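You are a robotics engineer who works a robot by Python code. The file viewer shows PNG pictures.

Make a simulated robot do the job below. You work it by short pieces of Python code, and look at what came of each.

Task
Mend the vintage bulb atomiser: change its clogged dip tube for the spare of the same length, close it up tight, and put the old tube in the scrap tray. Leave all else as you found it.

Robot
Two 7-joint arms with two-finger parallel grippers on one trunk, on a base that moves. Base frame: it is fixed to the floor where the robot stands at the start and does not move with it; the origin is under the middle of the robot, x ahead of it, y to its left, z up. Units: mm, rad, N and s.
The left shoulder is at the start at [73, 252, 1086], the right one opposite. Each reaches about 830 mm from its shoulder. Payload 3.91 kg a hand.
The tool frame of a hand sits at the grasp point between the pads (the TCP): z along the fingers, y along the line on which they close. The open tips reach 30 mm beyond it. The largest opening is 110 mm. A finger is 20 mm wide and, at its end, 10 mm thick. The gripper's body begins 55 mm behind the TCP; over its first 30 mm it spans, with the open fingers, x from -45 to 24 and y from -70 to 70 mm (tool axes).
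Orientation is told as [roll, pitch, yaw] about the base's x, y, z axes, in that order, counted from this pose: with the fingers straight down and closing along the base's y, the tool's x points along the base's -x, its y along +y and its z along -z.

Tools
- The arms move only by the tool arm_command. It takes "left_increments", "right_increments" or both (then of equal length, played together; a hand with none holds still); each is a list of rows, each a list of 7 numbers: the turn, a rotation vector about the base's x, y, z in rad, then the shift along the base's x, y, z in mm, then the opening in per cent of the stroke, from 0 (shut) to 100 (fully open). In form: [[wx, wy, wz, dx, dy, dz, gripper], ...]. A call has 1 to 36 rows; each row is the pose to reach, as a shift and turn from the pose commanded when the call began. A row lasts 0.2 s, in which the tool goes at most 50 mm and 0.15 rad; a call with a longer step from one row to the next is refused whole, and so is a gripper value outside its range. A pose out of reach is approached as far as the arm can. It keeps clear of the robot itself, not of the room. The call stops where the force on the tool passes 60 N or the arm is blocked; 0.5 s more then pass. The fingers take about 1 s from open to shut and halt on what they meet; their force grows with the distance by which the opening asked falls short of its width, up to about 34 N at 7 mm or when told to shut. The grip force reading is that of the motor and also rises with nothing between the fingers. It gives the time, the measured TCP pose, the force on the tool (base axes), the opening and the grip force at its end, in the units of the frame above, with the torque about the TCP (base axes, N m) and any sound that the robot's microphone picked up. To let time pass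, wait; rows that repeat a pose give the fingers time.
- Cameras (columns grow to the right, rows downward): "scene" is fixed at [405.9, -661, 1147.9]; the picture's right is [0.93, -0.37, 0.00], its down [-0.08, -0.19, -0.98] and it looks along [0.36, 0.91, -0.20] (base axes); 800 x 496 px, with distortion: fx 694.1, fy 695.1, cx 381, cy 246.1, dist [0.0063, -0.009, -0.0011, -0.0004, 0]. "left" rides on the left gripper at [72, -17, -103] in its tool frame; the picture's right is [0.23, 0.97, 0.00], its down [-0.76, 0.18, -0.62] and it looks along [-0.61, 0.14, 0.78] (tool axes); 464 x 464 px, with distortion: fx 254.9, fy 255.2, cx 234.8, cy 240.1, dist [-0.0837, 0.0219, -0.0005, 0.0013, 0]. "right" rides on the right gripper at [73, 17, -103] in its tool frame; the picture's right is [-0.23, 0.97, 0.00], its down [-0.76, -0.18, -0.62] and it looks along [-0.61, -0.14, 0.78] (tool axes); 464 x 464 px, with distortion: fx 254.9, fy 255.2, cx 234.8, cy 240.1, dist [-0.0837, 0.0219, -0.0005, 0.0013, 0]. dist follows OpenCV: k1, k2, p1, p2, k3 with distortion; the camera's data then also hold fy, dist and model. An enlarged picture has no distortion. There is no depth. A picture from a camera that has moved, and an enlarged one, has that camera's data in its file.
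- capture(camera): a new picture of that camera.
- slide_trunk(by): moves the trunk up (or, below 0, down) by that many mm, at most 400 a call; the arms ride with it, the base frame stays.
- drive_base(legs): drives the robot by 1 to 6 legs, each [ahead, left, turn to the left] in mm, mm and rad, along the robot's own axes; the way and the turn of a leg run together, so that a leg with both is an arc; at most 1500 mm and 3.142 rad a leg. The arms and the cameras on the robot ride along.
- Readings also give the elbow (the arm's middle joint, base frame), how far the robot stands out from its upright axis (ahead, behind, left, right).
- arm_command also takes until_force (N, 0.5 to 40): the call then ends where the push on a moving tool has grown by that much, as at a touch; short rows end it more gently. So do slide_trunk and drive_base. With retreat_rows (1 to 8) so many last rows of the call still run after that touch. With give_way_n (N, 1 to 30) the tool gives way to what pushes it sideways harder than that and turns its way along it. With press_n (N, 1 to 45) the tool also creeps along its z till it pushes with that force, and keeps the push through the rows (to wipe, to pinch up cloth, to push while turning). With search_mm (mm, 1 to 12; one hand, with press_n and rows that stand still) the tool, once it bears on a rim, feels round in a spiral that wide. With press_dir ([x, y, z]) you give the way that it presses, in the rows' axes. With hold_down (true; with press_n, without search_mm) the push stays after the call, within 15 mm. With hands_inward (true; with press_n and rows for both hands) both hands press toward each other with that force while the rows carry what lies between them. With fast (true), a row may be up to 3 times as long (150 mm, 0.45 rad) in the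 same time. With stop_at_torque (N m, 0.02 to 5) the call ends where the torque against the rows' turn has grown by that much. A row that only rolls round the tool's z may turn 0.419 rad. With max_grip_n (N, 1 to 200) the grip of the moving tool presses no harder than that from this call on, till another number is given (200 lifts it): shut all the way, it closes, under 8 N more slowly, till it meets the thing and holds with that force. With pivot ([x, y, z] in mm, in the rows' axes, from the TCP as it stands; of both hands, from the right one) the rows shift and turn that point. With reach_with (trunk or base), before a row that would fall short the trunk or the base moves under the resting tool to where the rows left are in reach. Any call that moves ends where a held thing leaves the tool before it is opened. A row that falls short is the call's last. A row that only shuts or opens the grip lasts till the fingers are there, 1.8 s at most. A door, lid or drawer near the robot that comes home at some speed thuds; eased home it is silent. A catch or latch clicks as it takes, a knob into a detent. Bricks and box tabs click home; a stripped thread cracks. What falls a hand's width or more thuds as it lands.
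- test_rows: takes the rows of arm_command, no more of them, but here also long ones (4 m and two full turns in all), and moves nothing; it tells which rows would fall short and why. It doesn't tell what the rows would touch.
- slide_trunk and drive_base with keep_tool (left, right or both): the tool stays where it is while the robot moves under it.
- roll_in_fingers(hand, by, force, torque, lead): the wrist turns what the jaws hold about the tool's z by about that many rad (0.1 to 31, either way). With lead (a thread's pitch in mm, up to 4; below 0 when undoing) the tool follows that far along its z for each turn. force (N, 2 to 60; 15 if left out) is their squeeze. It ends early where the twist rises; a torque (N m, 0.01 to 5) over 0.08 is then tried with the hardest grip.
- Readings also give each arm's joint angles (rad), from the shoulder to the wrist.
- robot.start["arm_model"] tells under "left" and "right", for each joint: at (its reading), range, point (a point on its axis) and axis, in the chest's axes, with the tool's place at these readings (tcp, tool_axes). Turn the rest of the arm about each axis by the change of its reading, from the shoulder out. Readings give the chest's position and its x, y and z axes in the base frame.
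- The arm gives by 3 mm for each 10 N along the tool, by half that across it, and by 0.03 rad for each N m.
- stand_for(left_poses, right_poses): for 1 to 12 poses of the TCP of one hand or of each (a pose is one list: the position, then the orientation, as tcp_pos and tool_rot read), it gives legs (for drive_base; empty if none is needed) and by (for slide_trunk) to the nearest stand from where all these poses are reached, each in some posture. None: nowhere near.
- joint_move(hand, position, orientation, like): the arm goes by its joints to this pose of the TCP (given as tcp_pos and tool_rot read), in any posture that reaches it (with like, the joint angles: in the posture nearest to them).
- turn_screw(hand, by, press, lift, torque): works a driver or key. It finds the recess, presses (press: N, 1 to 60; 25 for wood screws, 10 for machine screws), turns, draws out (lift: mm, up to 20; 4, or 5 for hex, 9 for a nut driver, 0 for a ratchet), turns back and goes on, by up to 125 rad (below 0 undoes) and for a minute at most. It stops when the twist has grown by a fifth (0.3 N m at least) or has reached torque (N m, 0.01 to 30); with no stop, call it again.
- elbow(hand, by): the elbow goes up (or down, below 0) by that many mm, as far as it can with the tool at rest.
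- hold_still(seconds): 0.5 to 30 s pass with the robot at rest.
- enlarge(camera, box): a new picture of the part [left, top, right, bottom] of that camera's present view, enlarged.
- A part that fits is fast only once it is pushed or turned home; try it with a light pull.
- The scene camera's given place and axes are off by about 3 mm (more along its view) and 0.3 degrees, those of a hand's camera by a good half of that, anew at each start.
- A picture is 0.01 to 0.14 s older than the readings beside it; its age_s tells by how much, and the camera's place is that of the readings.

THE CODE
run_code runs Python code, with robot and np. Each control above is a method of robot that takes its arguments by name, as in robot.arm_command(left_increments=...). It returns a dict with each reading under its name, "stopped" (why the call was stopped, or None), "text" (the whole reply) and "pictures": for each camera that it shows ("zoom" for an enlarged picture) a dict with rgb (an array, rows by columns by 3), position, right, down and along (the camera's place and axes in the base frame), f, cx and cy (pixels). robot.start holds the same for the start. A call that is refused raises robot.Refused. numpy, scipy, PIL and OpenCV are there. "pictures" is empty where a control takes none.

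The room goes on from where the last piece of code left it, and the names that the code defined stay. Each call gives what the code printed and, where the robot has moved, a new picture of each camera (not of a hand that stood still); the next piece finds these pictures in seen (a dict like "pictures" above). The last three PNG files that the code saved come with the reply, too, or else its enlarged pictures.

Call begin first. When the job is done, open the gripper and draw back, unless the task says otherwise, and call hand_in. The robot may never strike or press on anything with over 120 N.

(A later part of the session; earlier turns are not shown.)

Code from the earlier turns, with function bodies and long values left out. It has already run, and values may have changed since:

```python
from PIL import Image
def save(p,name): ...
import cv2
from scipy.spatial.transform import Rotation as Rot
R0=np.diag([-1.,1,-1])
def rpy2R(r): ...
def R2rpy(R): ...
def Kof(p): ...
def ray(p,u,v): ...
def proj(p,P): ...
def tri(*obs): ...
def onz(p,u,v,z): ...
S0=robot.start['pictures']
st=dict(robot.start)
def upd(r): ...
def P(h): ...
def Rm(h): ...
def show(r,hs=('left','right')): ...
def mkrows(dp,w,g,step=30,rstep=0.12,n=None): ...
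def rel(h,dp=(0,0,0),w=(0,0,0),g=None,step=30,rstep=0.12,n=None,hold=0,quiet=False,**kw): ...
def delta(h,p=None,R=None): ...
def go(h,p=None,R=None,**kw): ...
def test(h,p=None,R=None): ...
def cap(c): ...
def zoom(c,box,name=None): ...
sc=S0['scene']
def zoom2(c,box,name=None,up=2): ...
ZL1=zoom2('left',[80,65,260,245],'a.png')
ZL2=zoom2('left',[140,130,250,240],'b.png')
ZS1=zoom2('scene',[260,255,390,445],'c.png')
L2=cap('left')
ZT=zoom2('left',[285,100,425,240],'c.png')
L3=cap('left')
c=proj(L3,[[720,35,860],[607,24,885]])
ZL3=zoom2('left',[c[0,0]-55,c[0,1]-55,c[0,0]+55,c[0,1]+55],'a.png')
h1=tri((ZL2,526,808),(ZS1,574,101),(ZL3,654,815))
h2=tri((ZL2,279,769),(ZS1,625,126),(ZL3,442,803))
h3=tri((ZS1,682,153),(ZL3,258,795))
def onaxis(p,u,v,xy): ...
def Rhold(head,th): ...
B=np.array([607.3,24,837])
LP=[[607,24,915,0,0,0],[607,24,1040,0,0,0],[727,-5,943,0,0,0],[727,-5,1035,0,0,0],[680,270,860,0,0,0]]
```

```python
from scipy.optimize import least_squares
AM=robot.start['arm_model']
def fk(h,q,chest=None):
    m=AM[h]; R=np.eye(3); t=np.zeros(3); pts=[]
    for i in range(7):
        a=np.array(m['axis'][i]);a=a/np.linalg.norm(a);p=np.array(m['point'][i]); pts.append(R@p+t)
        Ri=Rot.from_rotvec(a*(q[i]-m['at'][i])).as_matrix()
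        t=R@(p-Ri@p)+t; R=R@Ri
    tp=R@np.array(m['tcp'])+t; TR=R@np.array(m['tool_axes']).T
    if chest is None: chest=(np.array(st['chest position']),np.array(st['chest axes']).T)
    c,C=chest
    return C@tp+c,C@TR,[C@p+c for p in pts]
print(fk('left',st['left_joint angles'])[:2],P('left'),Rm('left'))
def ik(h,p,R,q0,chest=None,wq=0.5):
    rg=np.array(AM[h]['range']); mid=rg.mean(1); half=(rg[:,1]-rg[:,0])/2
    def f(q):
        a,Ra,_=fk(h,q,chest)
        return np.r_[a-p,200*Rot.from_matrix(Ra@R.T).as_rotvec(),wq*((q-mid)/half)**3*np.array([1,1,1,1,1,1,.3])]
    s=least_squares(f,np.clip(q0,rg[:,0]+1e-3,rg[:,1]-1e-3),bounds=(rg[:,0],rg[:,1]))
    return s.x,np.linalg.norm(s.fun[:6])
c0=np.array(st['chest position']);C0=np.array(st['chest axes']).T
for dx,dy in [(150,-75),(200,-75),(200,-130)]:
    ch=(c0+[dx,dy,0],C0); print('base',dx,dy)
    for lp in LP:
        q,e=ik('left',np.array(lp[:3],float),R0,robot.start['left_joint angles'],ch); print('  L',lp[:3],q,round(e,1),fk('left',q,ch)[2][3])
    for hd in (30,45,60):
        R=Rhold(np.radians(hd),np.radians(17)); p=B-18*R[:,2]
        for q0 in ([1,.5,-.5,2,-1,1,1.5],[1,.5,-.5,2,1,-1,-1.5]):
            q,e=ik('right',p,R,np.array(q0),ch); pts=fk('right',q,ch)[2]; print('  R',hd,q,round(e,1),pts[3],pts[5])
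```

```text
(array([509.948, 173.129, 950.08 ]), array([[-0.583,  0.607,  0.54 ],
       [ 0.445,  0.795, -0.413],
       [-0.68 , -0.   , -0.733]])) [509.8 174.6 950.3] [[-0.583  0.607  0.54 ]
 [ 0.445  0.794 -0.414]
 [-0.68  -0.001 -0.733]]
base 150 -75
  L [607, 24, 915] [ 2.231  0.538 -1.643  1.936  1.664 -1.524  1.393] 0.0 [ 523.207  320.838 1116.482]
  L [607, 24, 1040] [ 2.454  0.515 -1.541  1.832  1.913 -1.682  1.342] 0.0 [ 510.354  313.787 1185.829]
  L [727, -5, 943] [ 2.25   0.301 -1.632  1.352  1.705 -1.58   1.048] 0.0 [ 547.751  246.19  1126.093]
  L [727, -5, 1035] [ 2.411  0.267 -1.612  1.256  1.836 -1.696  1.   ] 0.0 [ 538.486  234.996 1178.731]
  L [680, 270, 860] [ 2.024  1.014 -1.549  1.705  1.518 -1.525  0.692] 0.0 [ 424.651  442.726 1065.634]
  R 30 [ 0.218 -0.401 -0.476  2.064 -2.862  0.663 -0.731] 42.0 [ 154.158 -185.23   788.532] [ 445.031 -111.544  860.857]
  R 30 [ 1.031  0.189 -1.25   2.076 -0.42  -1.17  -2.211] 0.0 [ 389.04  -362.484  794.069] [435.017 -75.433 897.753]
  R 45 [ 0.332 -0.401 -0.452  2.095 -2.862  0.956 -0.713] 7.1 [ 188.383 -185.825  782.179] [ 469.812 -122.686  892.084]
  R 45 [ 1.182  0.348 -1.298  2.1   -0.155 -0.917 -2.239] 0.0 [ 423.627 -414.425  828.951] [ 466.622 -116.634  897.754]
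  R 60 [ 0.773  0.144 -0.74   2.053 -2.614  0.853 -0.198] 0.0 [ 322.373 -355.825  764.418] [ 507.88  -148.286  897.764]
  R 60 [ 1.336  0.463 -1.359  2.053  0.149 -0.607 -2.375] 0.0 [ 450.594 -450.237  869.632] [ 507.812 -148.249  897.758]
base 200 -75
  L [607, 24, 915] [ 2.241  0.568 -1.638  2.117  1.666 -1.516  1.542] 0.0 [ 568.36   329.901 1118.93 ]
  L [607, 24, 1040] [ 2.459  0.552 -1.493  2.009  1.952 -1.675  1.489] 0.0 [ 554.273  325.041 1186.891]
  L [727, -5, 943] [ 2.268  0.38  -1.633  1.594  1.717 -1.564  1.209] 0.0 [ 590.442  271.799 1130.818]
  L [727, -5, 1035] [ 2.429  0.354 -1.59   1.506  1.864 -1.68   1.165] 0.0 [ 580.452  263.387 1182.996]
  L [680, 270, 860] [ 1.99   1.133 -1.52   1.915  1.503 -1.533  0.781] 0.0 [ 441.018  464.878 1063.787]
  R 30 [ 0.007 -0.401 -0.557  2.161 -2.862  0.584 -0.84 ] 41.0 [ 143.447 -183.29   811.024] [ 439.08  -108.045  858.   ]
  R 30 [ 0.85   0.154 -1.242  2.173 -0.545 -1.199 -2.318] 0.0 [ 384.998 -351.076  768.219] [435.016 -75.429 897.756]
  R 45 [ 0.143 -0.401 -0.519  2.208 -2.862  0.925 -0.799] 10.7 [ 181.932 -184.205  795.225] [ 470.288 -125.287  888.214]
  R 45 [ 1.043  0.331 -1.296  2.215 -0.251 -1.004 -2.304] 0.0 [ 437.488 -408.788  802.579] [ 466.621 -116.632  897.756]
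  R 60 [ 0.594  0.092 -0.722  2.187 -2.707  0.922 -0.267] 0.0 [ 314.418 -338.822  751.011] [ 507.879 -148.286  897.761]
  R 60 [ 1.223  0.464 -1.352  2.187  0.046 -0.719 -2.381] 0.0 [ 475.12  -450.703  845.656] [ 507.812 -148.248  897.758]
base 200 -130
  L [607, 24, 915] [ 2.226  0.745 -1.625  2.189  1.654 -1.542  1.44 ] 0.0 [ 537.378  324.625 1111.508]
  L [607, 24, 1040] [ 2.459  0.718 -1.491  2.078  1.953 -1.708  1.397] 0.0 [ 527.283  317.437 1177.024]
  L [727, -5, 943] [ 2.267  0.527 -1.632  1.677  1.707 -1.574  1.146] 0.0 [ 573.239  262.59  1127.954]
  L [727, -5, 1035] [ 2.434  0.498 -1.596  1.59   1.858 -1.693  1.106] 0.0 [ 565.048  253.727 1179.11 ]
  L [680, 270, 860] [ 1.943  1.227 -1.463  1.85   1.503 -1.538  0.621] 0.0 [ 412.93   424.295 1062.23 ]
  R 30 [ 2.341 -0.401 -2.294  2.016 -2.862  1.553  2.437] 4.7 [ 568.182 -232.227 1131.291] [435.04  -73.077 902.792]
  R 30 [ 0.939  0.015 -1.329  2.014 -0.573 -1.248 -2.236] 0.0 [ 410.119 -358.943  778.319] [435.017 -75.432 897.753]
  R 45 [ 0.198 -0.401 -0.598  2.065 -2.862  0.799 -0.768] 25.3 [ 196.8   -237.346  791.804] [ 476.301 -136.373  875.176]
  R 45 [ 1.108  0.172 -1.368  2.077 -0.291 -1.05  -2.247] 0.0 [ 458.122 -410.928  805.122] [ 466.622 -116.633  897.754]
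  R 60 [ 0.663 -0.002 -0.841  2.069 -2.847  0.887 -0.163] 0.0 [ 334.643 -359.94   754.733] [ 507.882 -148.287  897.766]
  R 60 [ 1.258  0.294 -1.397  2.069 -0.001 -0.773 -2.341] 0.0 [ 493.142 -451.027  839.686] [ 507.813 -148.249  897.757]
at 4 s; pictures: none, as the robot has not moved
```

```python
r=go('left',[440,170,1060],rpy2R([0,-0.15,0]))
RH=Rhold(np.radians(45),np.radians(17))
pp=np.array([380,-130,960.])
q,e=ik('right',pp,RH,np.array([1.18,.35,-1.3,2.1,-.15,-.9,-2.24])); print(q,e,fk('right',q)[2][3],fk('right',q)[2][5])
r=upd(robot.joint_move(hand='right',position=pp.tolist(),orientation=R2rpy(RH).tolist(),like=q.tolist())); show(r)
print(r['right_elbow'],r['stands out'])
```

```text
t 6.1 stopped: None
  left [441.1, 170.1, 1060.8] [0.007, -0.148, 0.005] F [-0.3, -0.6, 0.6] T [-0.03, 0.02, 0.0] w 110.0 g 0.0 q [2.395, 0.738, -1.391, 2.044, 1.791, -1.773, 1.34]
  | left joints allow a turn about the tool's z of: [4.363, -1.745]
[ 2.537  1.138 -2.478  2.513 -0.673 -0.44  -1.03 ] 49.04674706225955 [ 222.889 -545.681 1132.886] [ 306.607 -283.241  993.672]
Traceback (most recent call last):
  File "code11", line 5, in <module>
    r=upd(robot.joint_move(hand='right',position=pp.tolist(),orientation=R2rpy(RH).tolist(),like=q.tolist())); show(r)
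          ~~~~~~~~~~~~~~~~^^^^^^^^^^^^^^^^^^^^^^^^^^^^^^^^^^^^^^^^^^^^^^^^^^^^^^^^^^^^^^^^^^^^^^^^^^^^^^^^^^
Refused: it found no way there; nothing moved
at 6 s; pictures: scene, left
```

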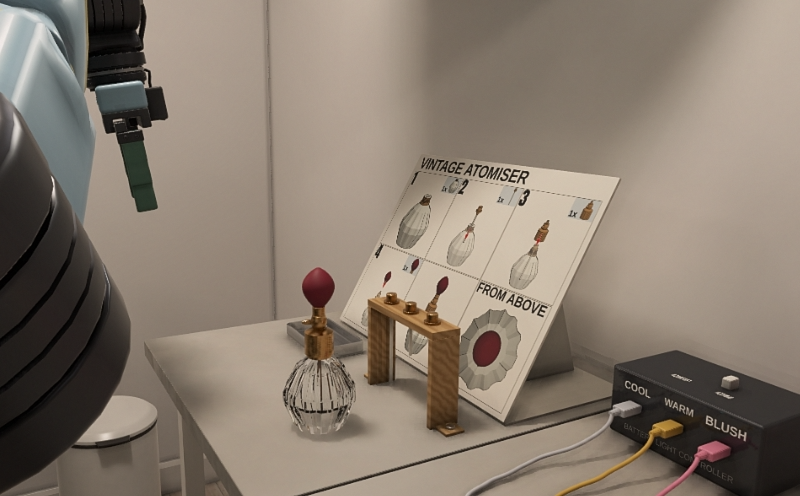

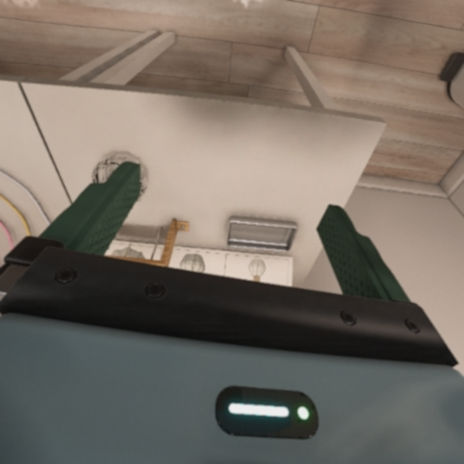

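```python
test('right',[440,-230,1020],rpy2R([0,-0.5,0]))
r=go('right',[440,-230,1020],rpy2R([0,-0.5,0]))
RR1=cap('right')
```

```text
every row is in reach
t 7.7 stopped: None
  right [441.6, -228.9, 1021.9] [-0.004, -0.503, 0.002] F [0.1, 0.3, -1.0] T [0.0, 0.01, -0.01] w 110.1 g 0.1 q [2.15, 1.007, -1.234, 2.382, -1.778, 1.705, -1.822]
  | right joints allow a turn about the tool's z of: [4.887, -1.222]
at 8 s; pictures: scene, right
```

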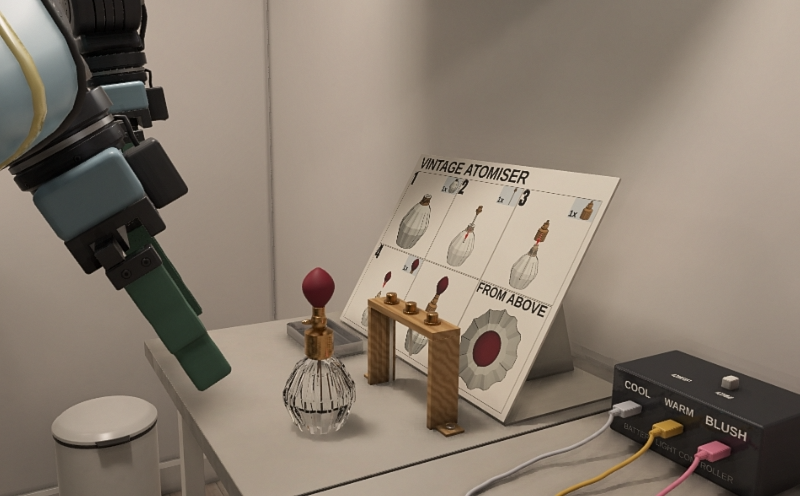

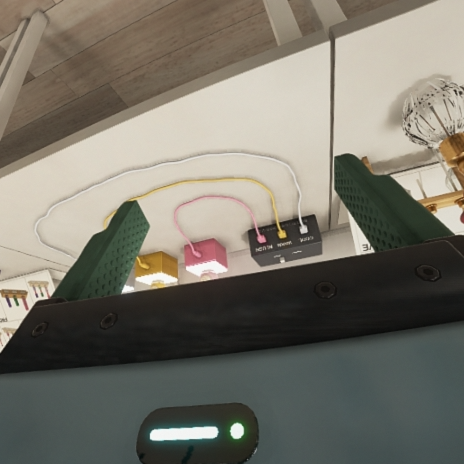

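```python
print([onz(RR1,u,v,800) for u,v in [(333,38),(130,110),(0,178),(205,154),(40,225)]])
pp=np.array([400,0,930.])
q,e=ik('right',pp,RH,np.array([1.18,.35,-1.3,2.1,-.15,-.9,-2.24])); print(q,e,fk('right',q)[2][3],fk('right',q)[2][5])
test('right',pp,RH)
```

```text
[array([ 494.917, -113.281,  800.   ]), array([ 515.064, -350.409,  800.   ]), array([ 557.732, -606.521,  800.   ]), array([ 618.188, -287.351,  800.   ]), array([ 700.612, -680.438,  800.   ])]
[ 1.723  0.651 -1.653  2.513 -0.069 -1.12  -1.793] 0.7518906937054528 [ 334.15  -430.51   978.285] [ 272.16  -128.228  985.114]
right hand would fall short: row 14, 15, 16, 17, 18 (row 14: joint 4 at its end (1 is at the shoulder); short by 5.0 mm and 0.052 rad; the last pose is in reach with the trunk moved by 50.0 mm; with reach_with the robot looks for a place from which the rows are in reach)
at 8 s; pictures: scene
```

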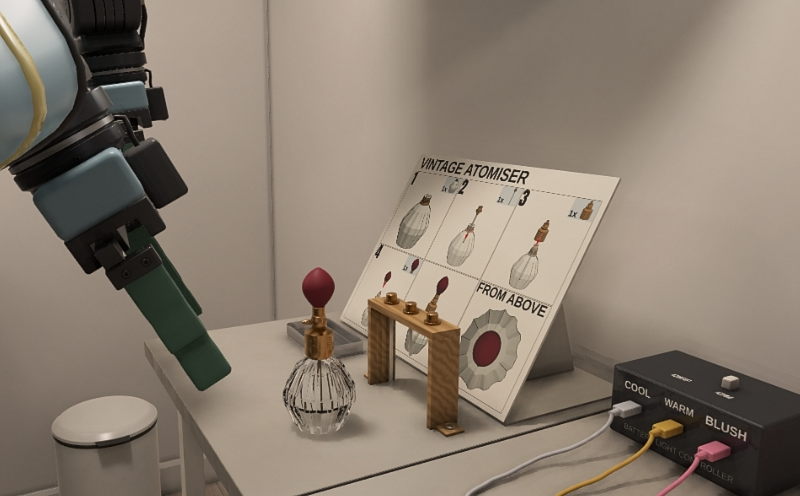

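```python
r=upd(robot.slide_trunk(by=60)); show(r); print(r['chest position'],r['chest axes'],r['stands out'])
c0=np.array(st['chest position']);C0=np.array(st['chest axes']).T
for dx,dy in [(150,-75),(180,-75)]:
    ch=(c0+[dx,dy,0],C0); print('base',dx,dy)
    for lp in LP:
        q,e=ik('left',np.array(lp[:3],float),R0,robot.start['left_joint angles'],ch); print('  L',lp[:3],q,round(e,1),fk('left',q,ch)[2][3])
    for hd in (35,45,55):
        R=Rhold(np.radians(hd),np.radians(17)); p=B-18*R[:,2]
        q,e=ik('right',p,R,np.array([1,.5,-.5,2,1,-1,-1.5]),ch); pts=fk('right',q,ch)[2]; print('  R',hd,q,round(e,1),pts[3],pts[5])
test('right',pp,RH)
```

```text
t 9.0 stopped: None
  left [439.8, 170.9, 1119.8] [0.006, -0.149, 0.005] F [0.6, 0.0, 0.6] T [0.0, -0.01, 0.03] w 110.0 g 0.1 q [2.019, 0.656, -1.065, 2.011, 1.644, -2.002, 1.346]
  right [440.3, -232.0, 1079.0] [-0.002, -0.503, 0.002] F [0.3, -0.5, -0.4] T [0.01, -0.04, 0.0] w 110.1 g 0.1 q [1.808, 0.935, -0.977, 2.347, -1.869, 1.84, -1.895]
[42.9, 0.1, 1160.2] [[0.9029, 0.0, -0.4299], [0.0, 1.0, 0.0001], [0.4299, -0.0001, 0.9029]] [477.0, 285.0, 509.0, 580.0]
base 150 -75
  L [607, 24, 915] [ 2.006  0.518 -1.7    1.877  1.522 -1.445  1.363] 0.0 [ 514.849  315.87  1144.876]
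  L [607, 24, 1040] [ 2.264  0.517 -1.636  1.858  1.795 -1.567  1.333] 0.0 [ 506.122  315.661 1224.649]
  L [727, -5, 943] [ 2.028  0.277 -1.651  1.291  1.604 -1.501  1.013] 0.0 [ 539.284  239.176 1153.532]
  L [727, -5, 1035] [ 2.205  0.266 -1.652  1.264  1.755 -1.597  0.992] 0.0 [ 534.431  235.858 1211.362]
  L [680, 270, 860] [ 1.774  0.954 -1.531  1.602  1.426 -1.418  0.656] 0.0 [ 421.798  431.319 1100.944]
  R 35 [ 0.906  0.264 -1.275  1.914 -0.46  -0.892 -2.115] 0.0 [ 365.146 -386.12   861.102] [444.34  -90.069 897.75 ]
  R 45 [ 0.982  0.348 -1.295  1.918 -0.289 -0.712 -2.191] 0.0 [ 383.163 -413.153  878.515] [ 466.624 -116.632  897.753]
  R 55 [ 1.087  0.417 -1.346  1.892 -0.093 -0.522 -2.283] 0.0 [ 405.747 -434.883  902.47 ] [ 493.181 -138.922  897.755]
base 180 -75
  L [607, 24, 915] [ 2.011  0.54  -1.711  1.99   1.509 -1.442  1.454] 0.0 [ 541.609  322.813 1146.252]
  L [607, 24, 1040] [ 2.272  0.543 -1.623  1.97   1.804 -1.56   1.42 ] 0.0 [ 531.947  323.369 1226.351]
  L [727, -5, 943] [ 2.042  0.331 -1.666  1.449  1.607 -1.488  1.116] 0.0 [ 565.397  256.851 1157.423]
  L [727, -5, 1035] [ 2.221  0.323 -1.654  1.423  1.766 -1.583  1.093] 0.0 [ 559.726  254.247 1215.581]
  L [680, 270, 860] [ 1.752  1.028 -1.523  1.735  1.407 -1.418  0.716] 0.0 [ 432.105  446.56  1101.587]
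  R 35 [ 0.82   0.263 -1.27   1.978 -0.516 -0.923 -2.154] 0.0 [ 370.021 -385.638  849.006] [444.339 -90.068 897.752]
  R 45 [ 0.907  0.352 -1.293  1.99  -0.339 -0.757 -2.217] 0.0 [ 392.212 -414.568  866.808] [ 466.623 -116.631  897.753]
  R 55 [ 1.016  0.426 -1.338  1.971 -0.145 -0.576 -2.298] 0.0 [ 417.262 -437.99   890.363] [ 493.181 -138.921  897.756]
every row is in reach
at 9 s; pictures: scene, right, left
```

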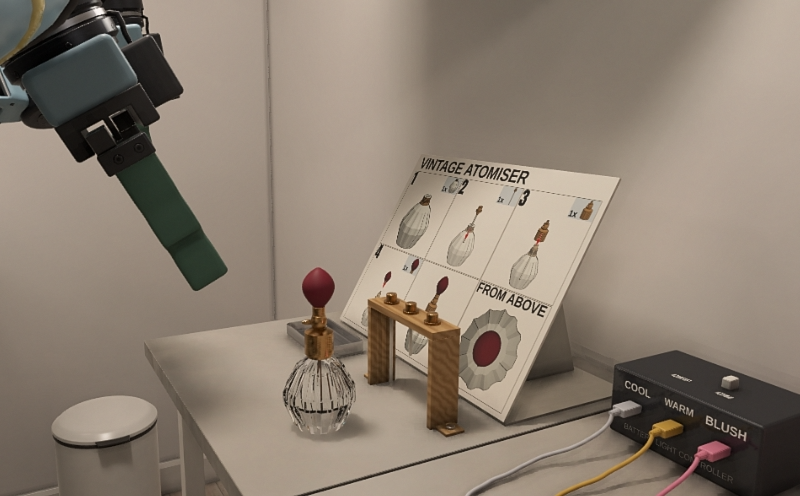

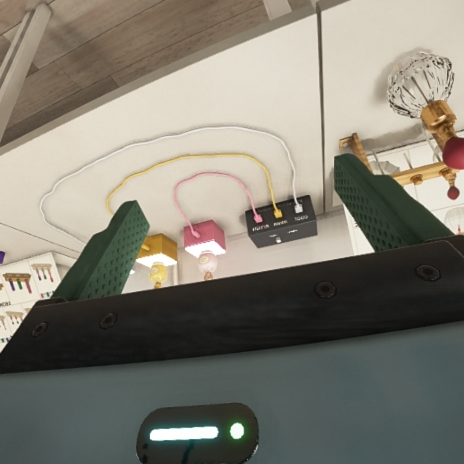

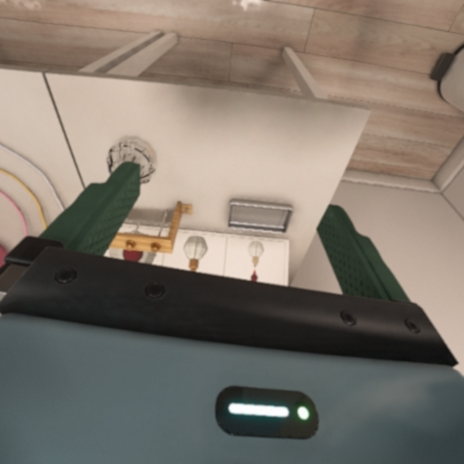

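```python
pp=np.array([385,5,920.])
test('right',pp,RH)
r=go('right',pp,RH,step=25,rstep=0.1); print(r['right_elbow'],r['stands out'])
```

```text
every row is in reach
t 14.9 stopped: None
  right [384.9, 6.2, 921.4] [-0.009, 1.272, -2.37] F [0.0, 0.1, 0.0] T [0.03, -0.04, 0.06] w 110.1 g 0.2 q [0.232, -0.01, -0.517, 2.389, -2.866, 0.99, -0.346]
  | right joints allow a turn about the tool's z of: [0.0, -2.618]
[15.2, -234.6, 819.1] [476.0, 286.0, 508.0, 315.0]
at 15 s; pictures: scene, right
```

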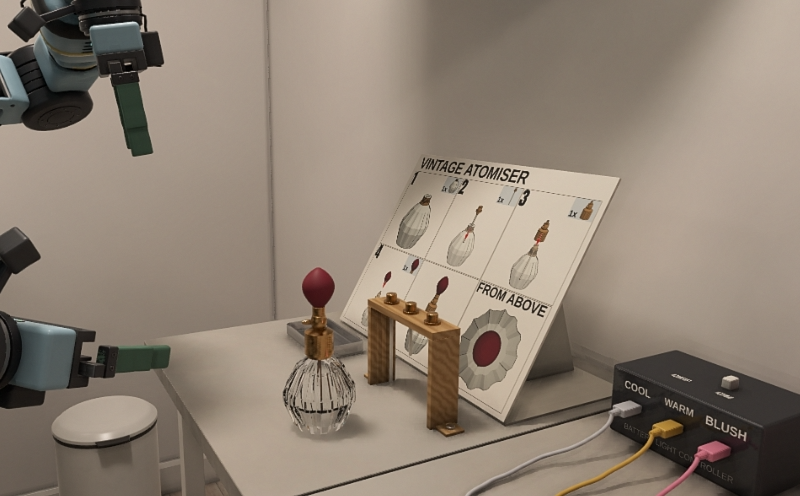

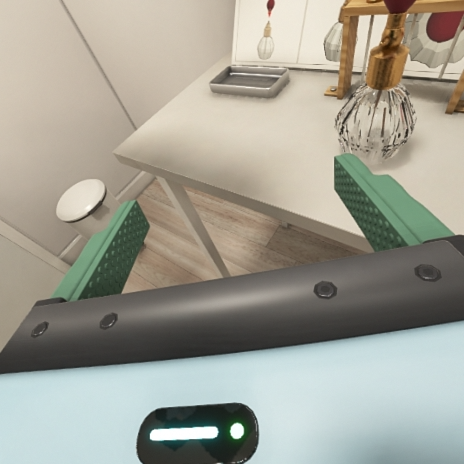

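```python
q,e=ik('right',pp,RH,np.array([1.18,.35,-1.3,2.1,-.15,-.9,-2.24])); print(q,e,fk('right',q)[2][3],fk('right',q)[2][5])
try:
    r=upd(robot.joint_move(hand='right',position=pp.tolist(),orientation=R2rpy(RH).tolist(),like=q.tolist())); show(r)
    print(r['right_elbow'],r['stands out'])
except robot.Refused as ex: print(ex)
```

```text
[ 0.918  0.602 -1.204  2.387 -0.155 -0.909 -2.303] 0.001360189836630637 [ 202.754 -417.256  897.677] [ 256.497 -123.457  975.491]
t 19.3 stopped: None
  left [440.5, 169.8, 1119.7] [0.006, -0.15, 0.005] F [0.7, 0.5, 0.0] T [0.02, 0.01, 0.0] w 110.0 g 0.1 q [2.012, 0.651, -1.051, 2.012, 1.641, -2.014, 1.347]
  right [385.1, 3.9, 919.9] [-0.014, 1.276, -2.371] F [0.4, 0.9, 0.1] T [0.02, 0.01, -0.01] w 110.1 g 0.1 q [1.178, 0.654, -1.461, 2.388, -0.253, -0.953, -2.018]
[254.1, -429.0, 939.9] [476.0, 286.0, 508.0, 496.0]
at 19 s; pictures: scene
```

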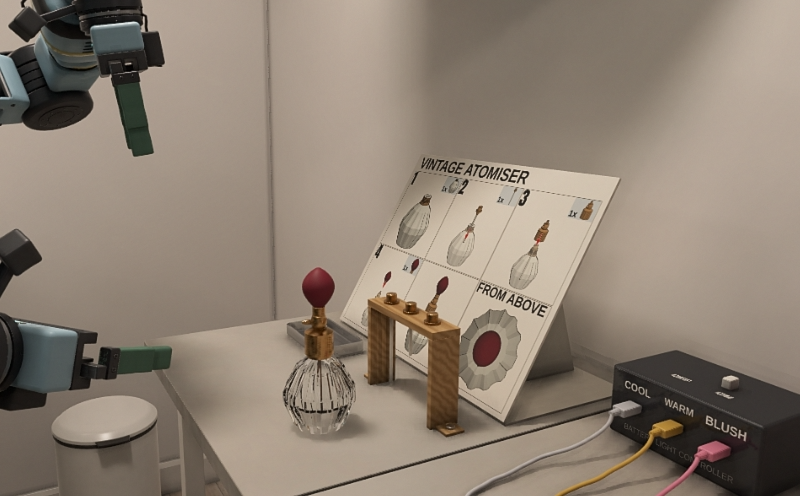

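```python
r=upd(robot.drive_base(legs=[[0,-75,0],[160,0,0]])); show(r); print(r['robot x, y, heading'],r['chest position'],r['right_elbow'],r['left_elbow'])
```

```text
t 22.2 stopped: None
  left [599.4, 95.2, 1120.5] [0.005, -0.151, 0.007] F [-0.1, -0.6, -0.4] T [0.01, -0.03, -0.01] w 110.0 g 0.0 q [2.012, 0.651, -1.051, 2.012, 1.641, -2.014, 1.347]
  right [545.2, -69.0, 919.9] [-0.01, 1.276, -2.364] F [0.3, -0.2, -0.3] T [-0.01, -0.01, 0.0] w 110.1 g 0.0 q [1.18, 0.653, -1.461, 2.389, -0.25, -0.956, -2.021]
[156.8, -77.7, 0.004] [202.0, -75.0, 1157.9] [413.2, -506.6, 944.0] [501.6, 354.7, 1163.1]
at 22 s; pictures: scene, right, left
```

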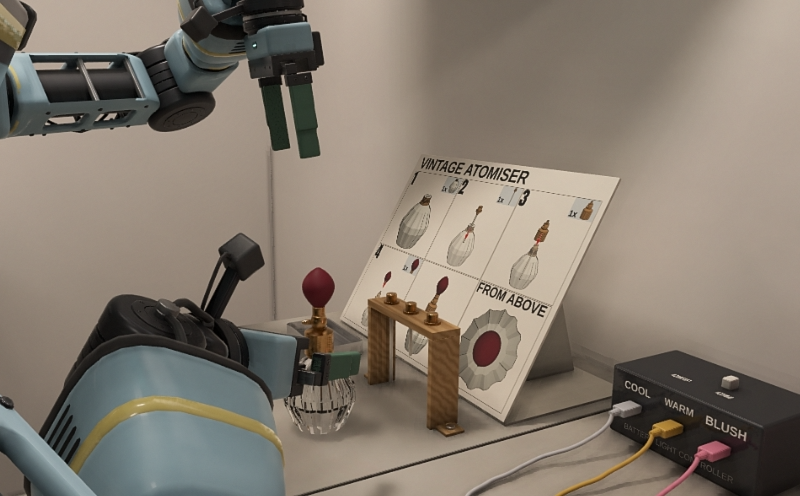

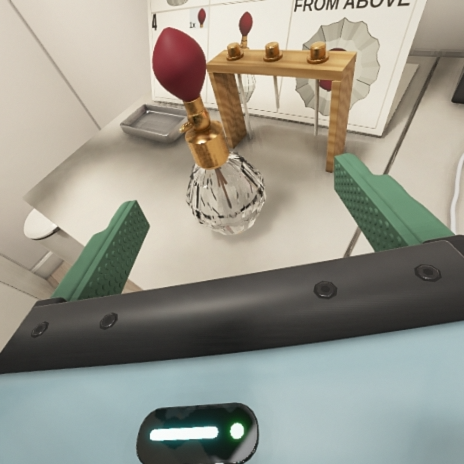

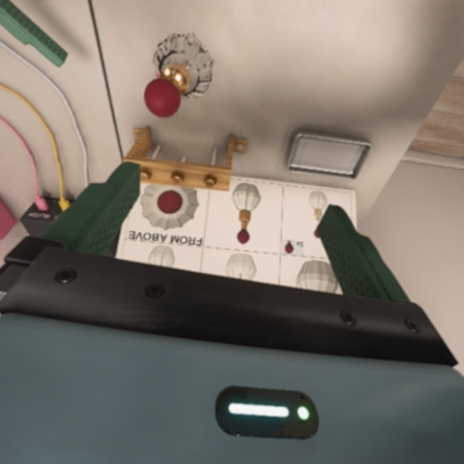

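```python
def zat(c,X,half,name=None,up=2,pic=None):
    p=pic or cap(c); u,v=proj(p,X)[0]
    W,H=(800,496) if c=='scene' else (464,464)
    hx,hy=(half*1.6,half) if c=='scene' else (half,half)
    u=min(max(u,hx),W-hx); v=min(max(v,hy),H-hy)
    return zoom2(c,[u-hx,v-hy,u+hx,v+hy],name,up)
def redblob(p,X):
    im=np.asarray(p['rgb']).astype(float); r_,g_,b_=im[...,0],im[...,1],im[...,2]
    m=((r_>1.45*g_)&(b_>0.92*g_)&(r_>25)).astype(np.uint8)
    m=cv2.morphologyEx(m,cv2.MORPH_OPEN,np.ones((3,3),np.uint8))
    n,lab,stt,cen=cv2.connectedComponentsWithStats(m)
    u=proj(p,X)[0]
    ok=[i for i in range(1,n) if stt[i,4]>300]
    i=min(ok,key=lambda i:np.linalg.norm(cen[i]-u))
    cs,_=cv2.findContours((lab==i).astype(np.uint8),cv2.RETR_EXTERNAL,cv2.CHAIN_APPROX_NONE)
    hull=cv2.convexHull(max(cs,key=len)); M=cv2.moments(hull)
    return (M['m10']/M['m00'],M['m01']/M['m00']),max(cs,key=len)[:,0,:]
Xb=[607.3,24,955]
ZR5=zat('right',[607,24,900],110,'a.png'); ZL5=zat('left',[607,24,900],50,'b.png'); ZS5=zat('scene',[607,24,935],45,'c.png')
obs=[(z,*redblob(z,Xb)[0]) for z in (ZR5,ZL5,ZS5,ZL1)]
print([o[1:] for o in obs])
print(tri(*obs)); print('R+L',tri(obs[0],obs[1])); print('L+L',tri(obs[1],obs[3])); print('S+L',tri(obs[1],obs[2]))
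```

```text
[(362.9245605923414, 152.91018873498115), (374.2983856087718, 619.7122064930059), (400.84193447084687, 151.56295288274768), (343.9539285958086, 811.7872414499283)]
(array([607.184,  23.564, 956.815]), [5.03, 1.63, 1.7, 2.5])
R+L (array([606.197,  23.488, 961.04 ]), [2.37, 2.37])
L+L (array([606.348,  23.445, 954.462]), [0.25, 0.25])
S+L (array([606.759,  23.164, 954.975]), [0.6, 0.6])
at 22 s; pictures: a.png, b.png, c.png
```

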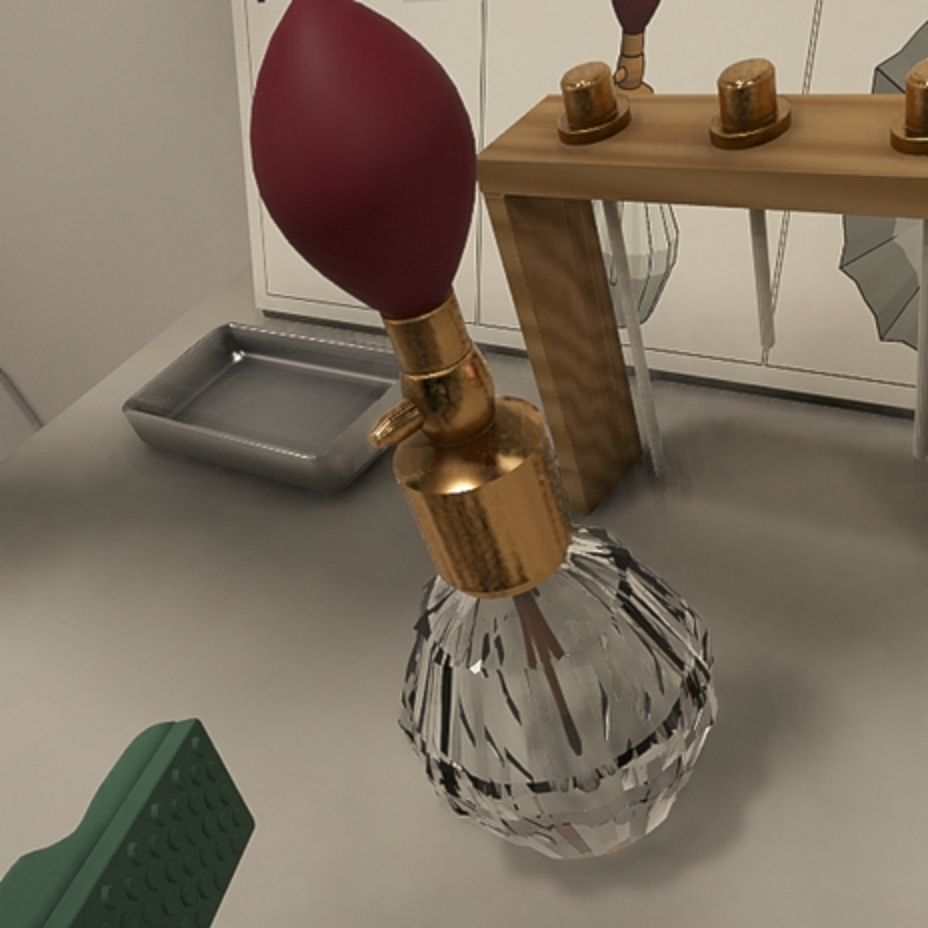

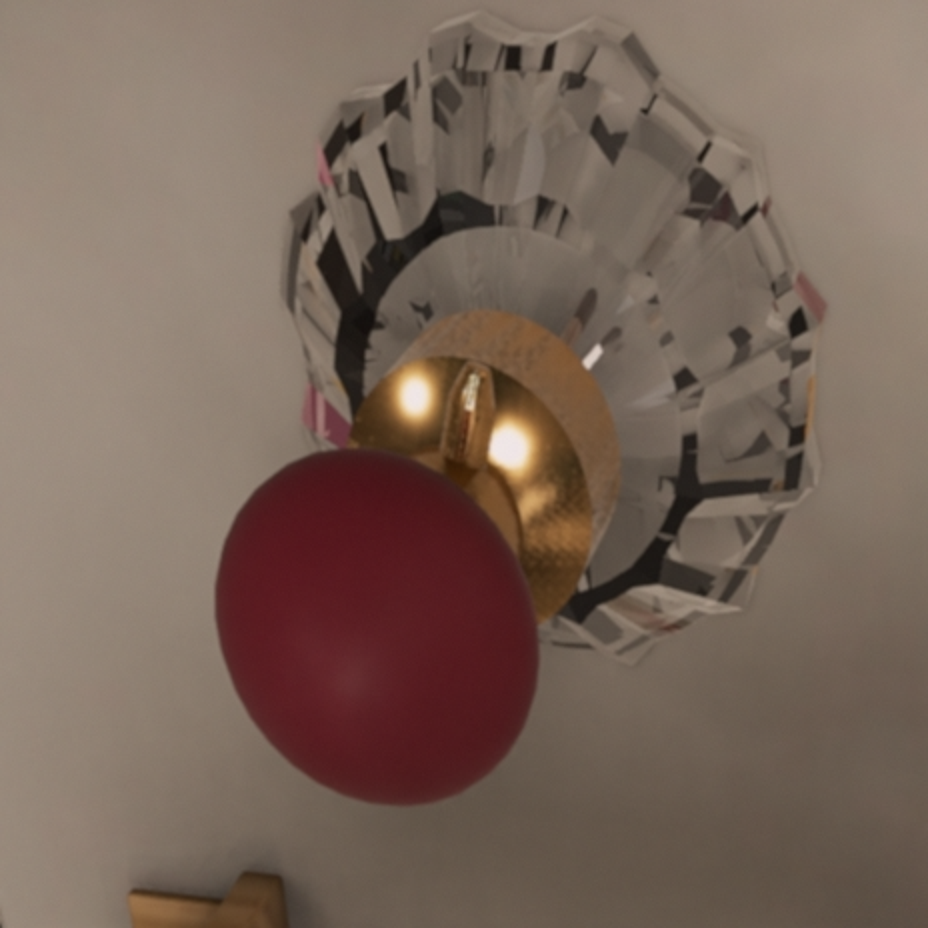

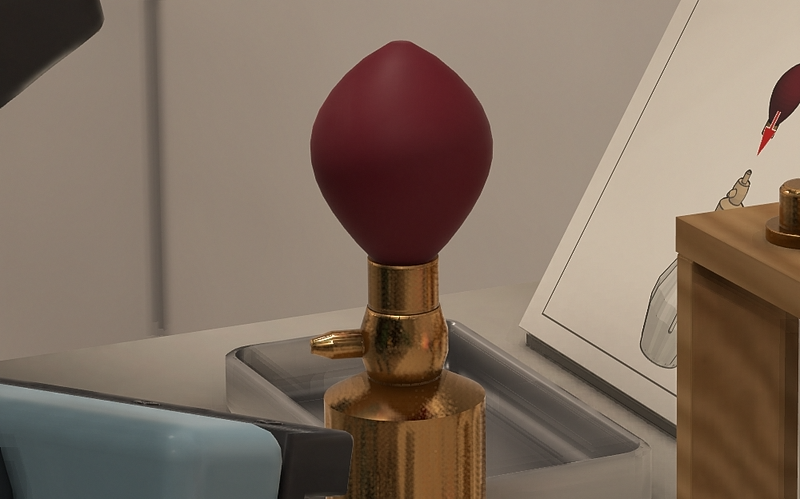

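```python
AX=np.array([606.7,23.4])
def rz(p,u,v,ax=None):
    ax=AX if ax is None else np.array(ax[:2])
    X=onaxis(p,u,v,ax); o,w=ray(p,u,v); n=np.array([w[1],-w[0]]);n/=np.linalg.norm(n)
    return round(float((X[:2]-ax)@n),2),round(float(X[2]),2)
for n,uv in dict(top=(400,41),bl=(311,143),br=(493,146),fl=(368,258),fr=(439,259),fbl=(369,307),fbr=(440,308),hl=(360,340),hr=(448,342),cl=(324,398),cr=(486,396)).items(): print(n,rz(ZS5,*uv))
for n,uv in dict(cbl=(348,261),cbr=(422,261),wl=(289,375),wr=(482,372),wl2=(291,385),wr2=(480,387),bl=(325,452),br=(445,450)).items(): print(n,rz(ZS1,*uv))
def overlay(p,rings,name,col=(0,255,0),pts=(),up=1):
    im=np.ascontiguousarray(np.asarray(p['rgb']).astype(np.uint8)).copy()
    t=np.linspace(0,2*np.pi,73)
    for x,y,z,r_ in rings:
        uv=proj(p,np.stack([x+r_*np.cos(t),y+r_*np.sin(t),z+0*t],1))
        cv2.polylines(im,[np.round(uv*16).astype(np.int32)],False,col,1,cv2.LINE_AA,4)
    for X in pts:
        u,v=proj(p,X)[0]; cv2.drawMarker(im,(int(round(u)),int(round(v))),(0,255,255),cv2.MARKER_CROSS,9,1)
    Image.fromarray(im).save(name)
rings=[(*AX,z,r_) for z,r_ in [(955.5,17),(934,6.5),(924.5,6.5),(907,15),(881,15),(837,38)]]
overlay(ZR5,rings,'a.png');overlay(ZL5,rings,'b.png');overlay(ZS1,rings,'c.png')
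```

```text
top (0.92, 976.81)
bl (-16.28, 957.37)
br (18.21, 955.93)
fl (-5.97, 934.27)
fr (7.57, 933.69)
fbl (-5.97, 924.48)
fbr (7.6, 923.89)
hl (-7.83, 917.93)
hr (9.03, 917.02)
cl (-14.96, 906.55)
cr (16.18, 905.97)
cbl (-14.53, 880.96)
cbr (15.72, 879.91)
wl (-39.86, 832.89)
wr (40.02, 830.88)
wl2 (-39.17, 828.4)
wr2 (39.14, 824.16)
bl (-25.96, 797.27)
br (24.21, 795.77)
at 22 s; pictures: a.png, b.png, c.png
```

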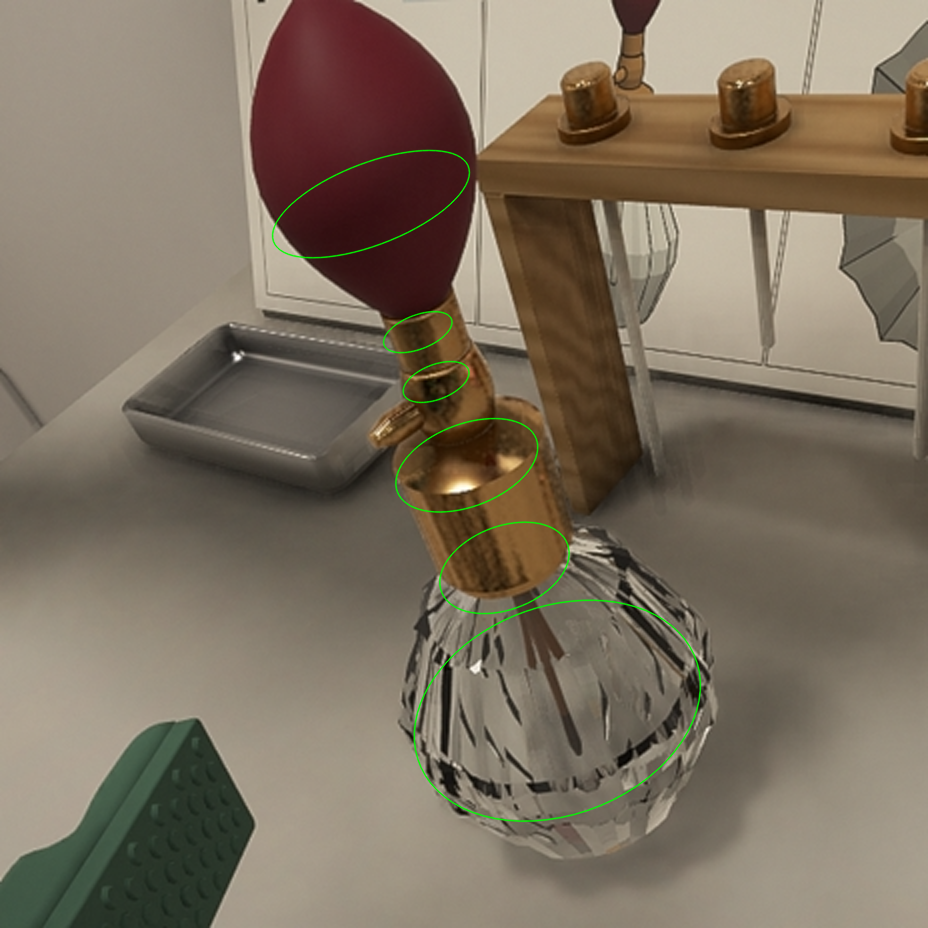

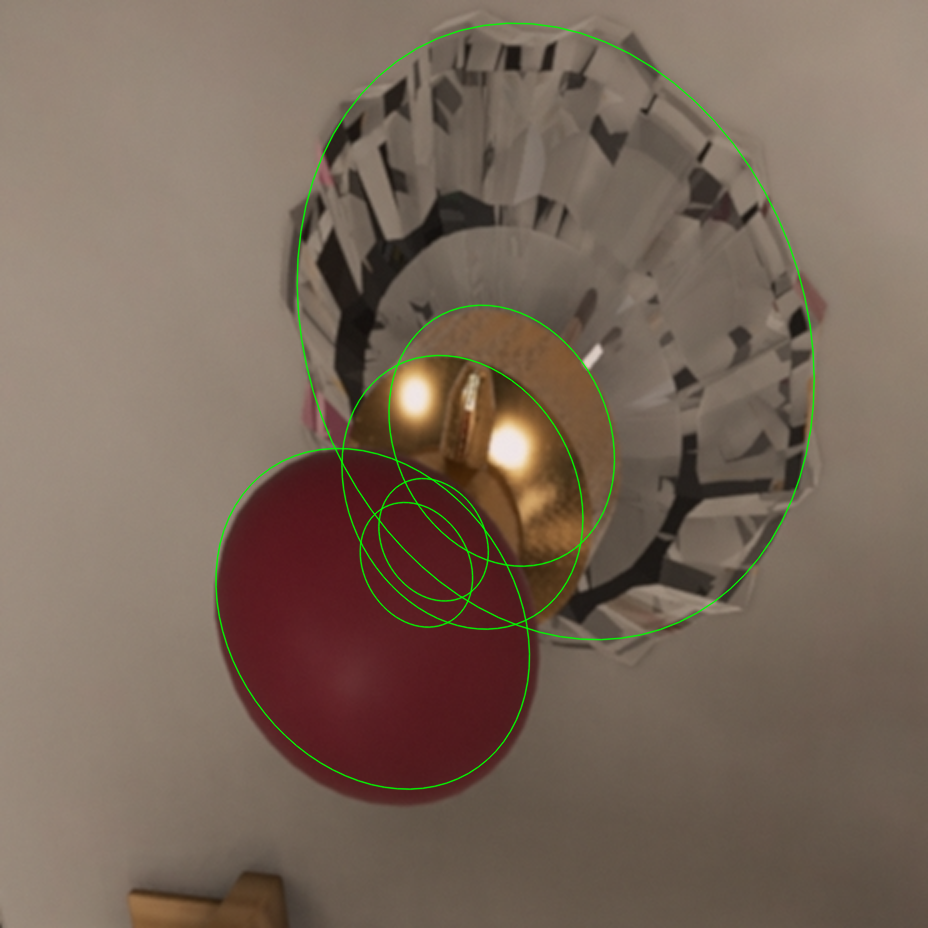

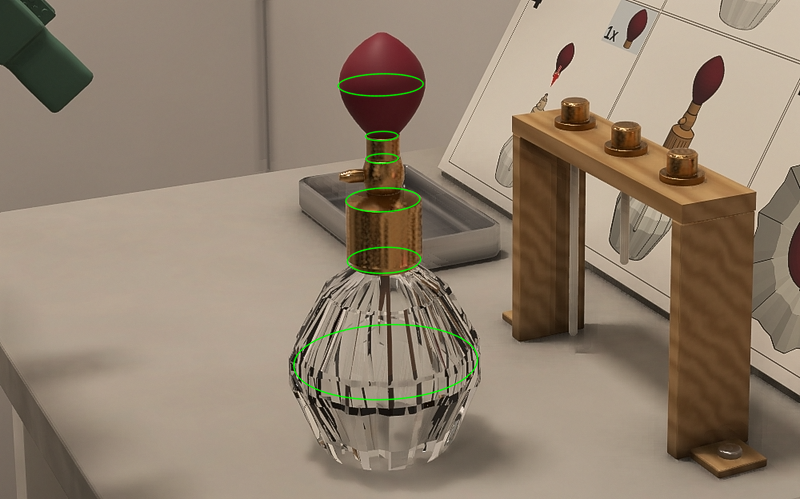

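```python
B=np.array([607.0,23.7,835])
pg=B-15*RH[:,2]
r=go('right',pg-75*RH[:,2],RH,step=20)
r=go('right',pg-25*RH[:,2],RH,step=10,until_force=5)
print(r['right_elbow'])
```

```text
t 23.4 stopped: None
  right [545.6, -37.2, 863.1] [-0.01, 1.276, -2.364] F [0.1, -0.1, -0.1] T [0.02, 0.01, -0.01] w 110.1 g 0.1 q [1.075, 0.548, -1.494, 2.203, -0.41, -0.873, -1.976]
  | right joints allow a turn about the tool's z of: [3.142, -2.094]
t 25.8 stopped: None
  right [581.8, -2.9, 844.8] [0.003, 1.269, -2.353] F [-0.1, 0.2, -0.2] T [-0.03, -0.01, 0.02] w 110.1 g 0.1 q [1.115, 0.431, -1.484, 2.019, -0.374, -0.813, -1.969]
  | right joints allow a turn about the tool's z of: [2.967, -2.269]
[416.1, -439.1, 902.6]
at 26 s; pictures: scene, right
```

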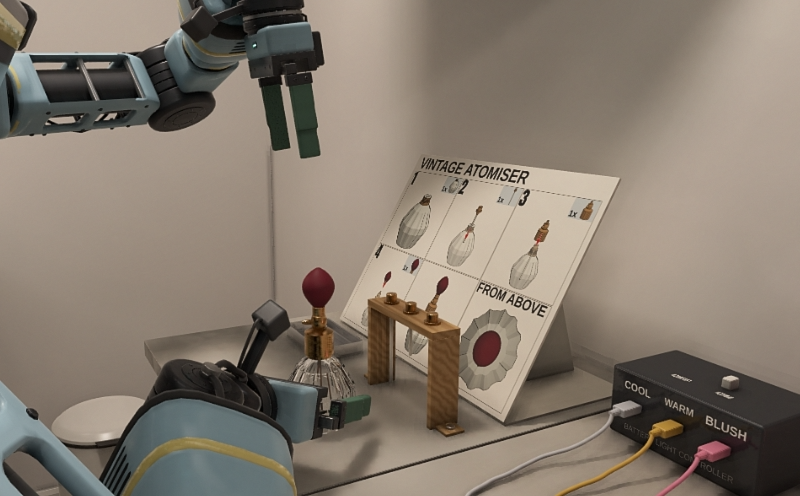

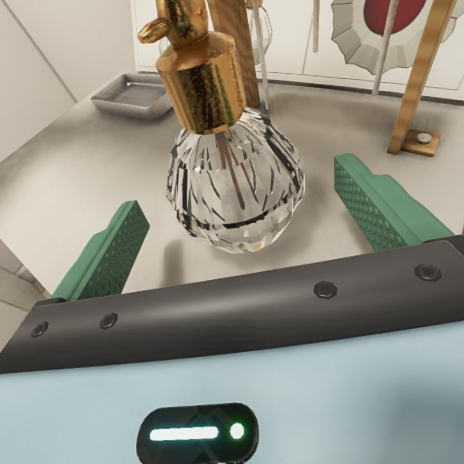

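```python
def tips(h,w=None):
    w=st[h+'_width'] if w is None else w
    return [P(h)+Rm(h)@np.array([x,s*w/2,30]) for s in(-1,1) for x in(-10,10)]
def T(h,v): return P(h)+Rm(h)@np.array(v,float)
z=zoom2('right',[100,20,400,320]); ZR6=z
rings=[(*AX,z_,r_) for z_,r_ in [(924,6.75),(906.3,15.5),(880.5,15.5),(834,40)]]
overlay(z,rings,'a.png',pts=tips('right'))
z=zoom2('left',[85,40,385,340]); ZL6=z
overlay(z,rings,'b.png',pts=tips('left'))
print(Rm('right').T@(np.array(ZR6['position'])-P('right')),Rm('left').T@(np.array(ZL6['position'])-P('left')))
```

```text
[  72.183   16.68  -102.829] [  71.531  -15.782 -103.113]
at 26 s; pictures: a.png, b.png
```

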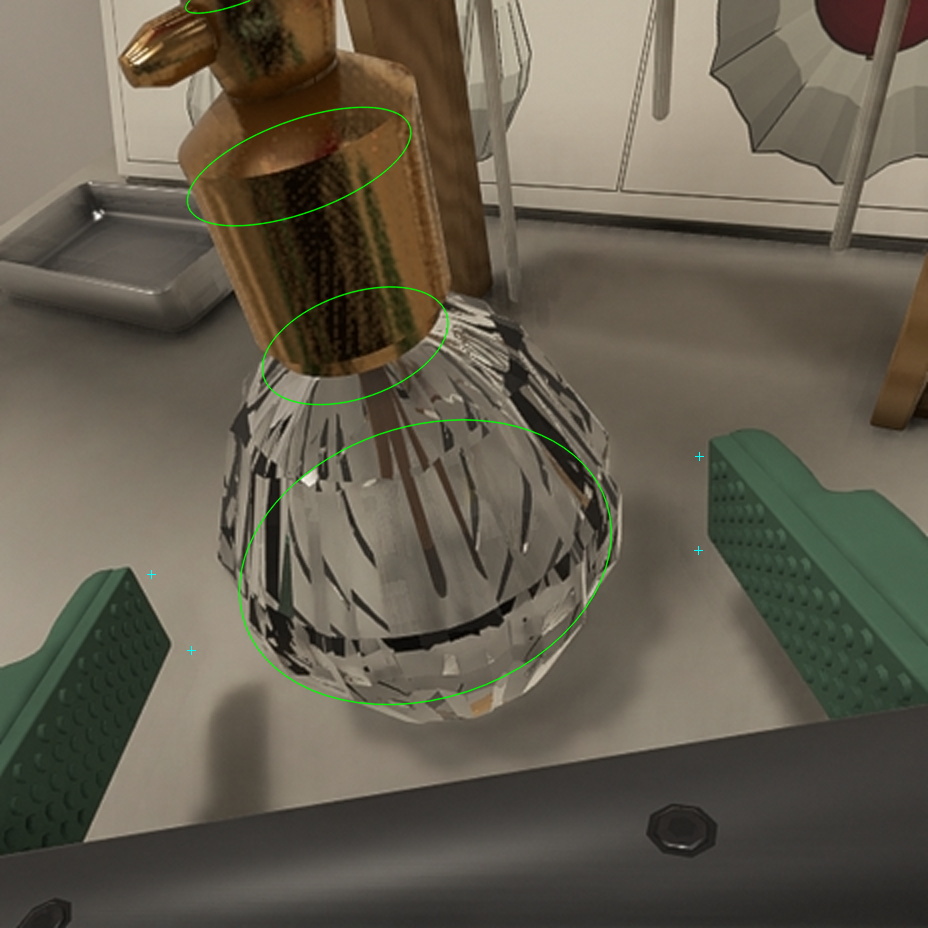

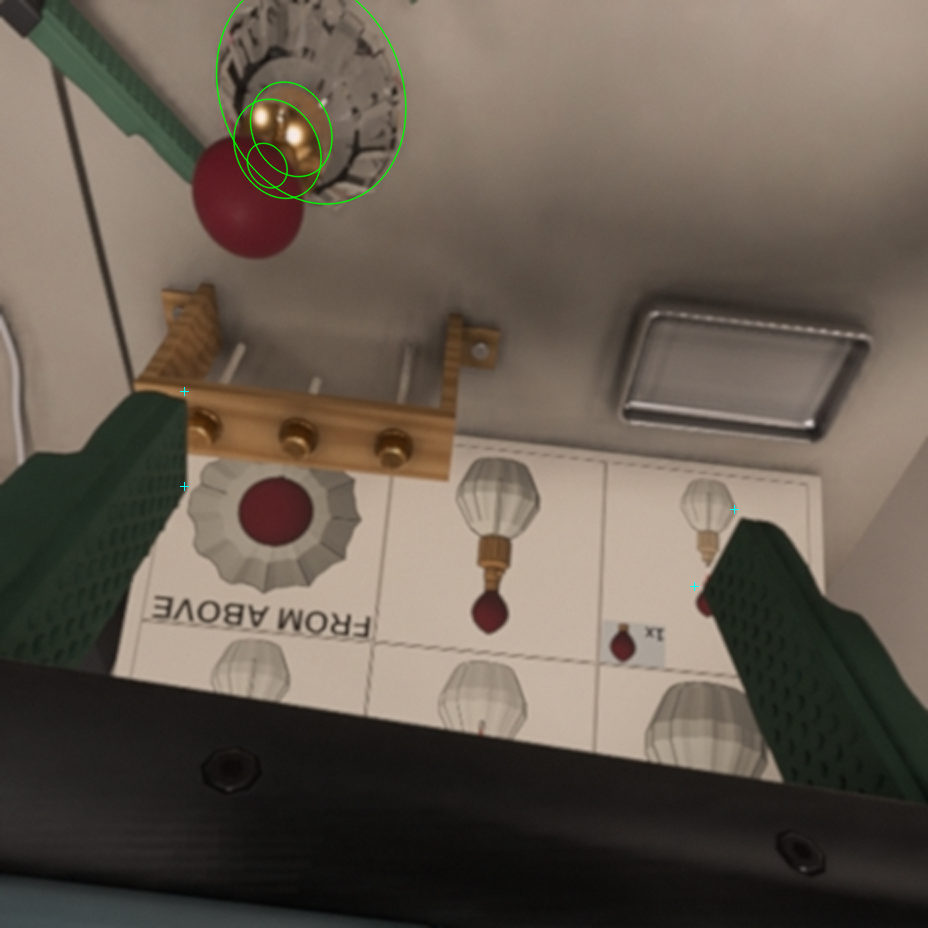

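```python
r=go('right',pg,RH,step=8,until_force=5,hold=1)
print('err',P('right')-pg)
r=rel('right',g=80,n=1)
r=rel('right',g=0,n=1,hold=4,max_grip_n=10)
```

```text
t 27.2 stopped: None
  right [595.6, 12.4, 840.5] [0.016, 1.278, -2.336] F [0.3, -0.2, 1.1] T [-0.01, 0.02, 0.01] w 110.1 g 0.1 q [1.126, 0.375, -1.475, 1.936, -0.384, -0.78, -1.96]
  | right joints allow a turn about the tool's z of: [2.793, -2.269]
err [-1.257 -1.157  1.114]
t 27.8 stopped: None
  right [595.3, 11.9, 840.6] [-0.011, 1.275, -2.363] F [0.5, 0.3, 0.3] T [0.01, 0.01, -0.01] w 88.0 g 0.0 q [1.126, 0.377, -1.475, 1.937, -0.375, -0.78, -1.958]
  | right joints allow a turn about the tool's z of: [2.793, -2.269]
t 29.6 stopped: None
  right [595.6, 12.9, 839.8] [-0.009, 1.275, -2.363] F [1.4, -1.0, 0.6] T [-0.01, 0.01, -0.01] w 79.1 g 10.0 q [1.126, 0.377, -1.473, 1.937, -0.375, -0.78, -1.958]
  | right joints allow a turn about the tool's z of: [2.793, -2.269]
at 30 s; pictures: scene, right
```

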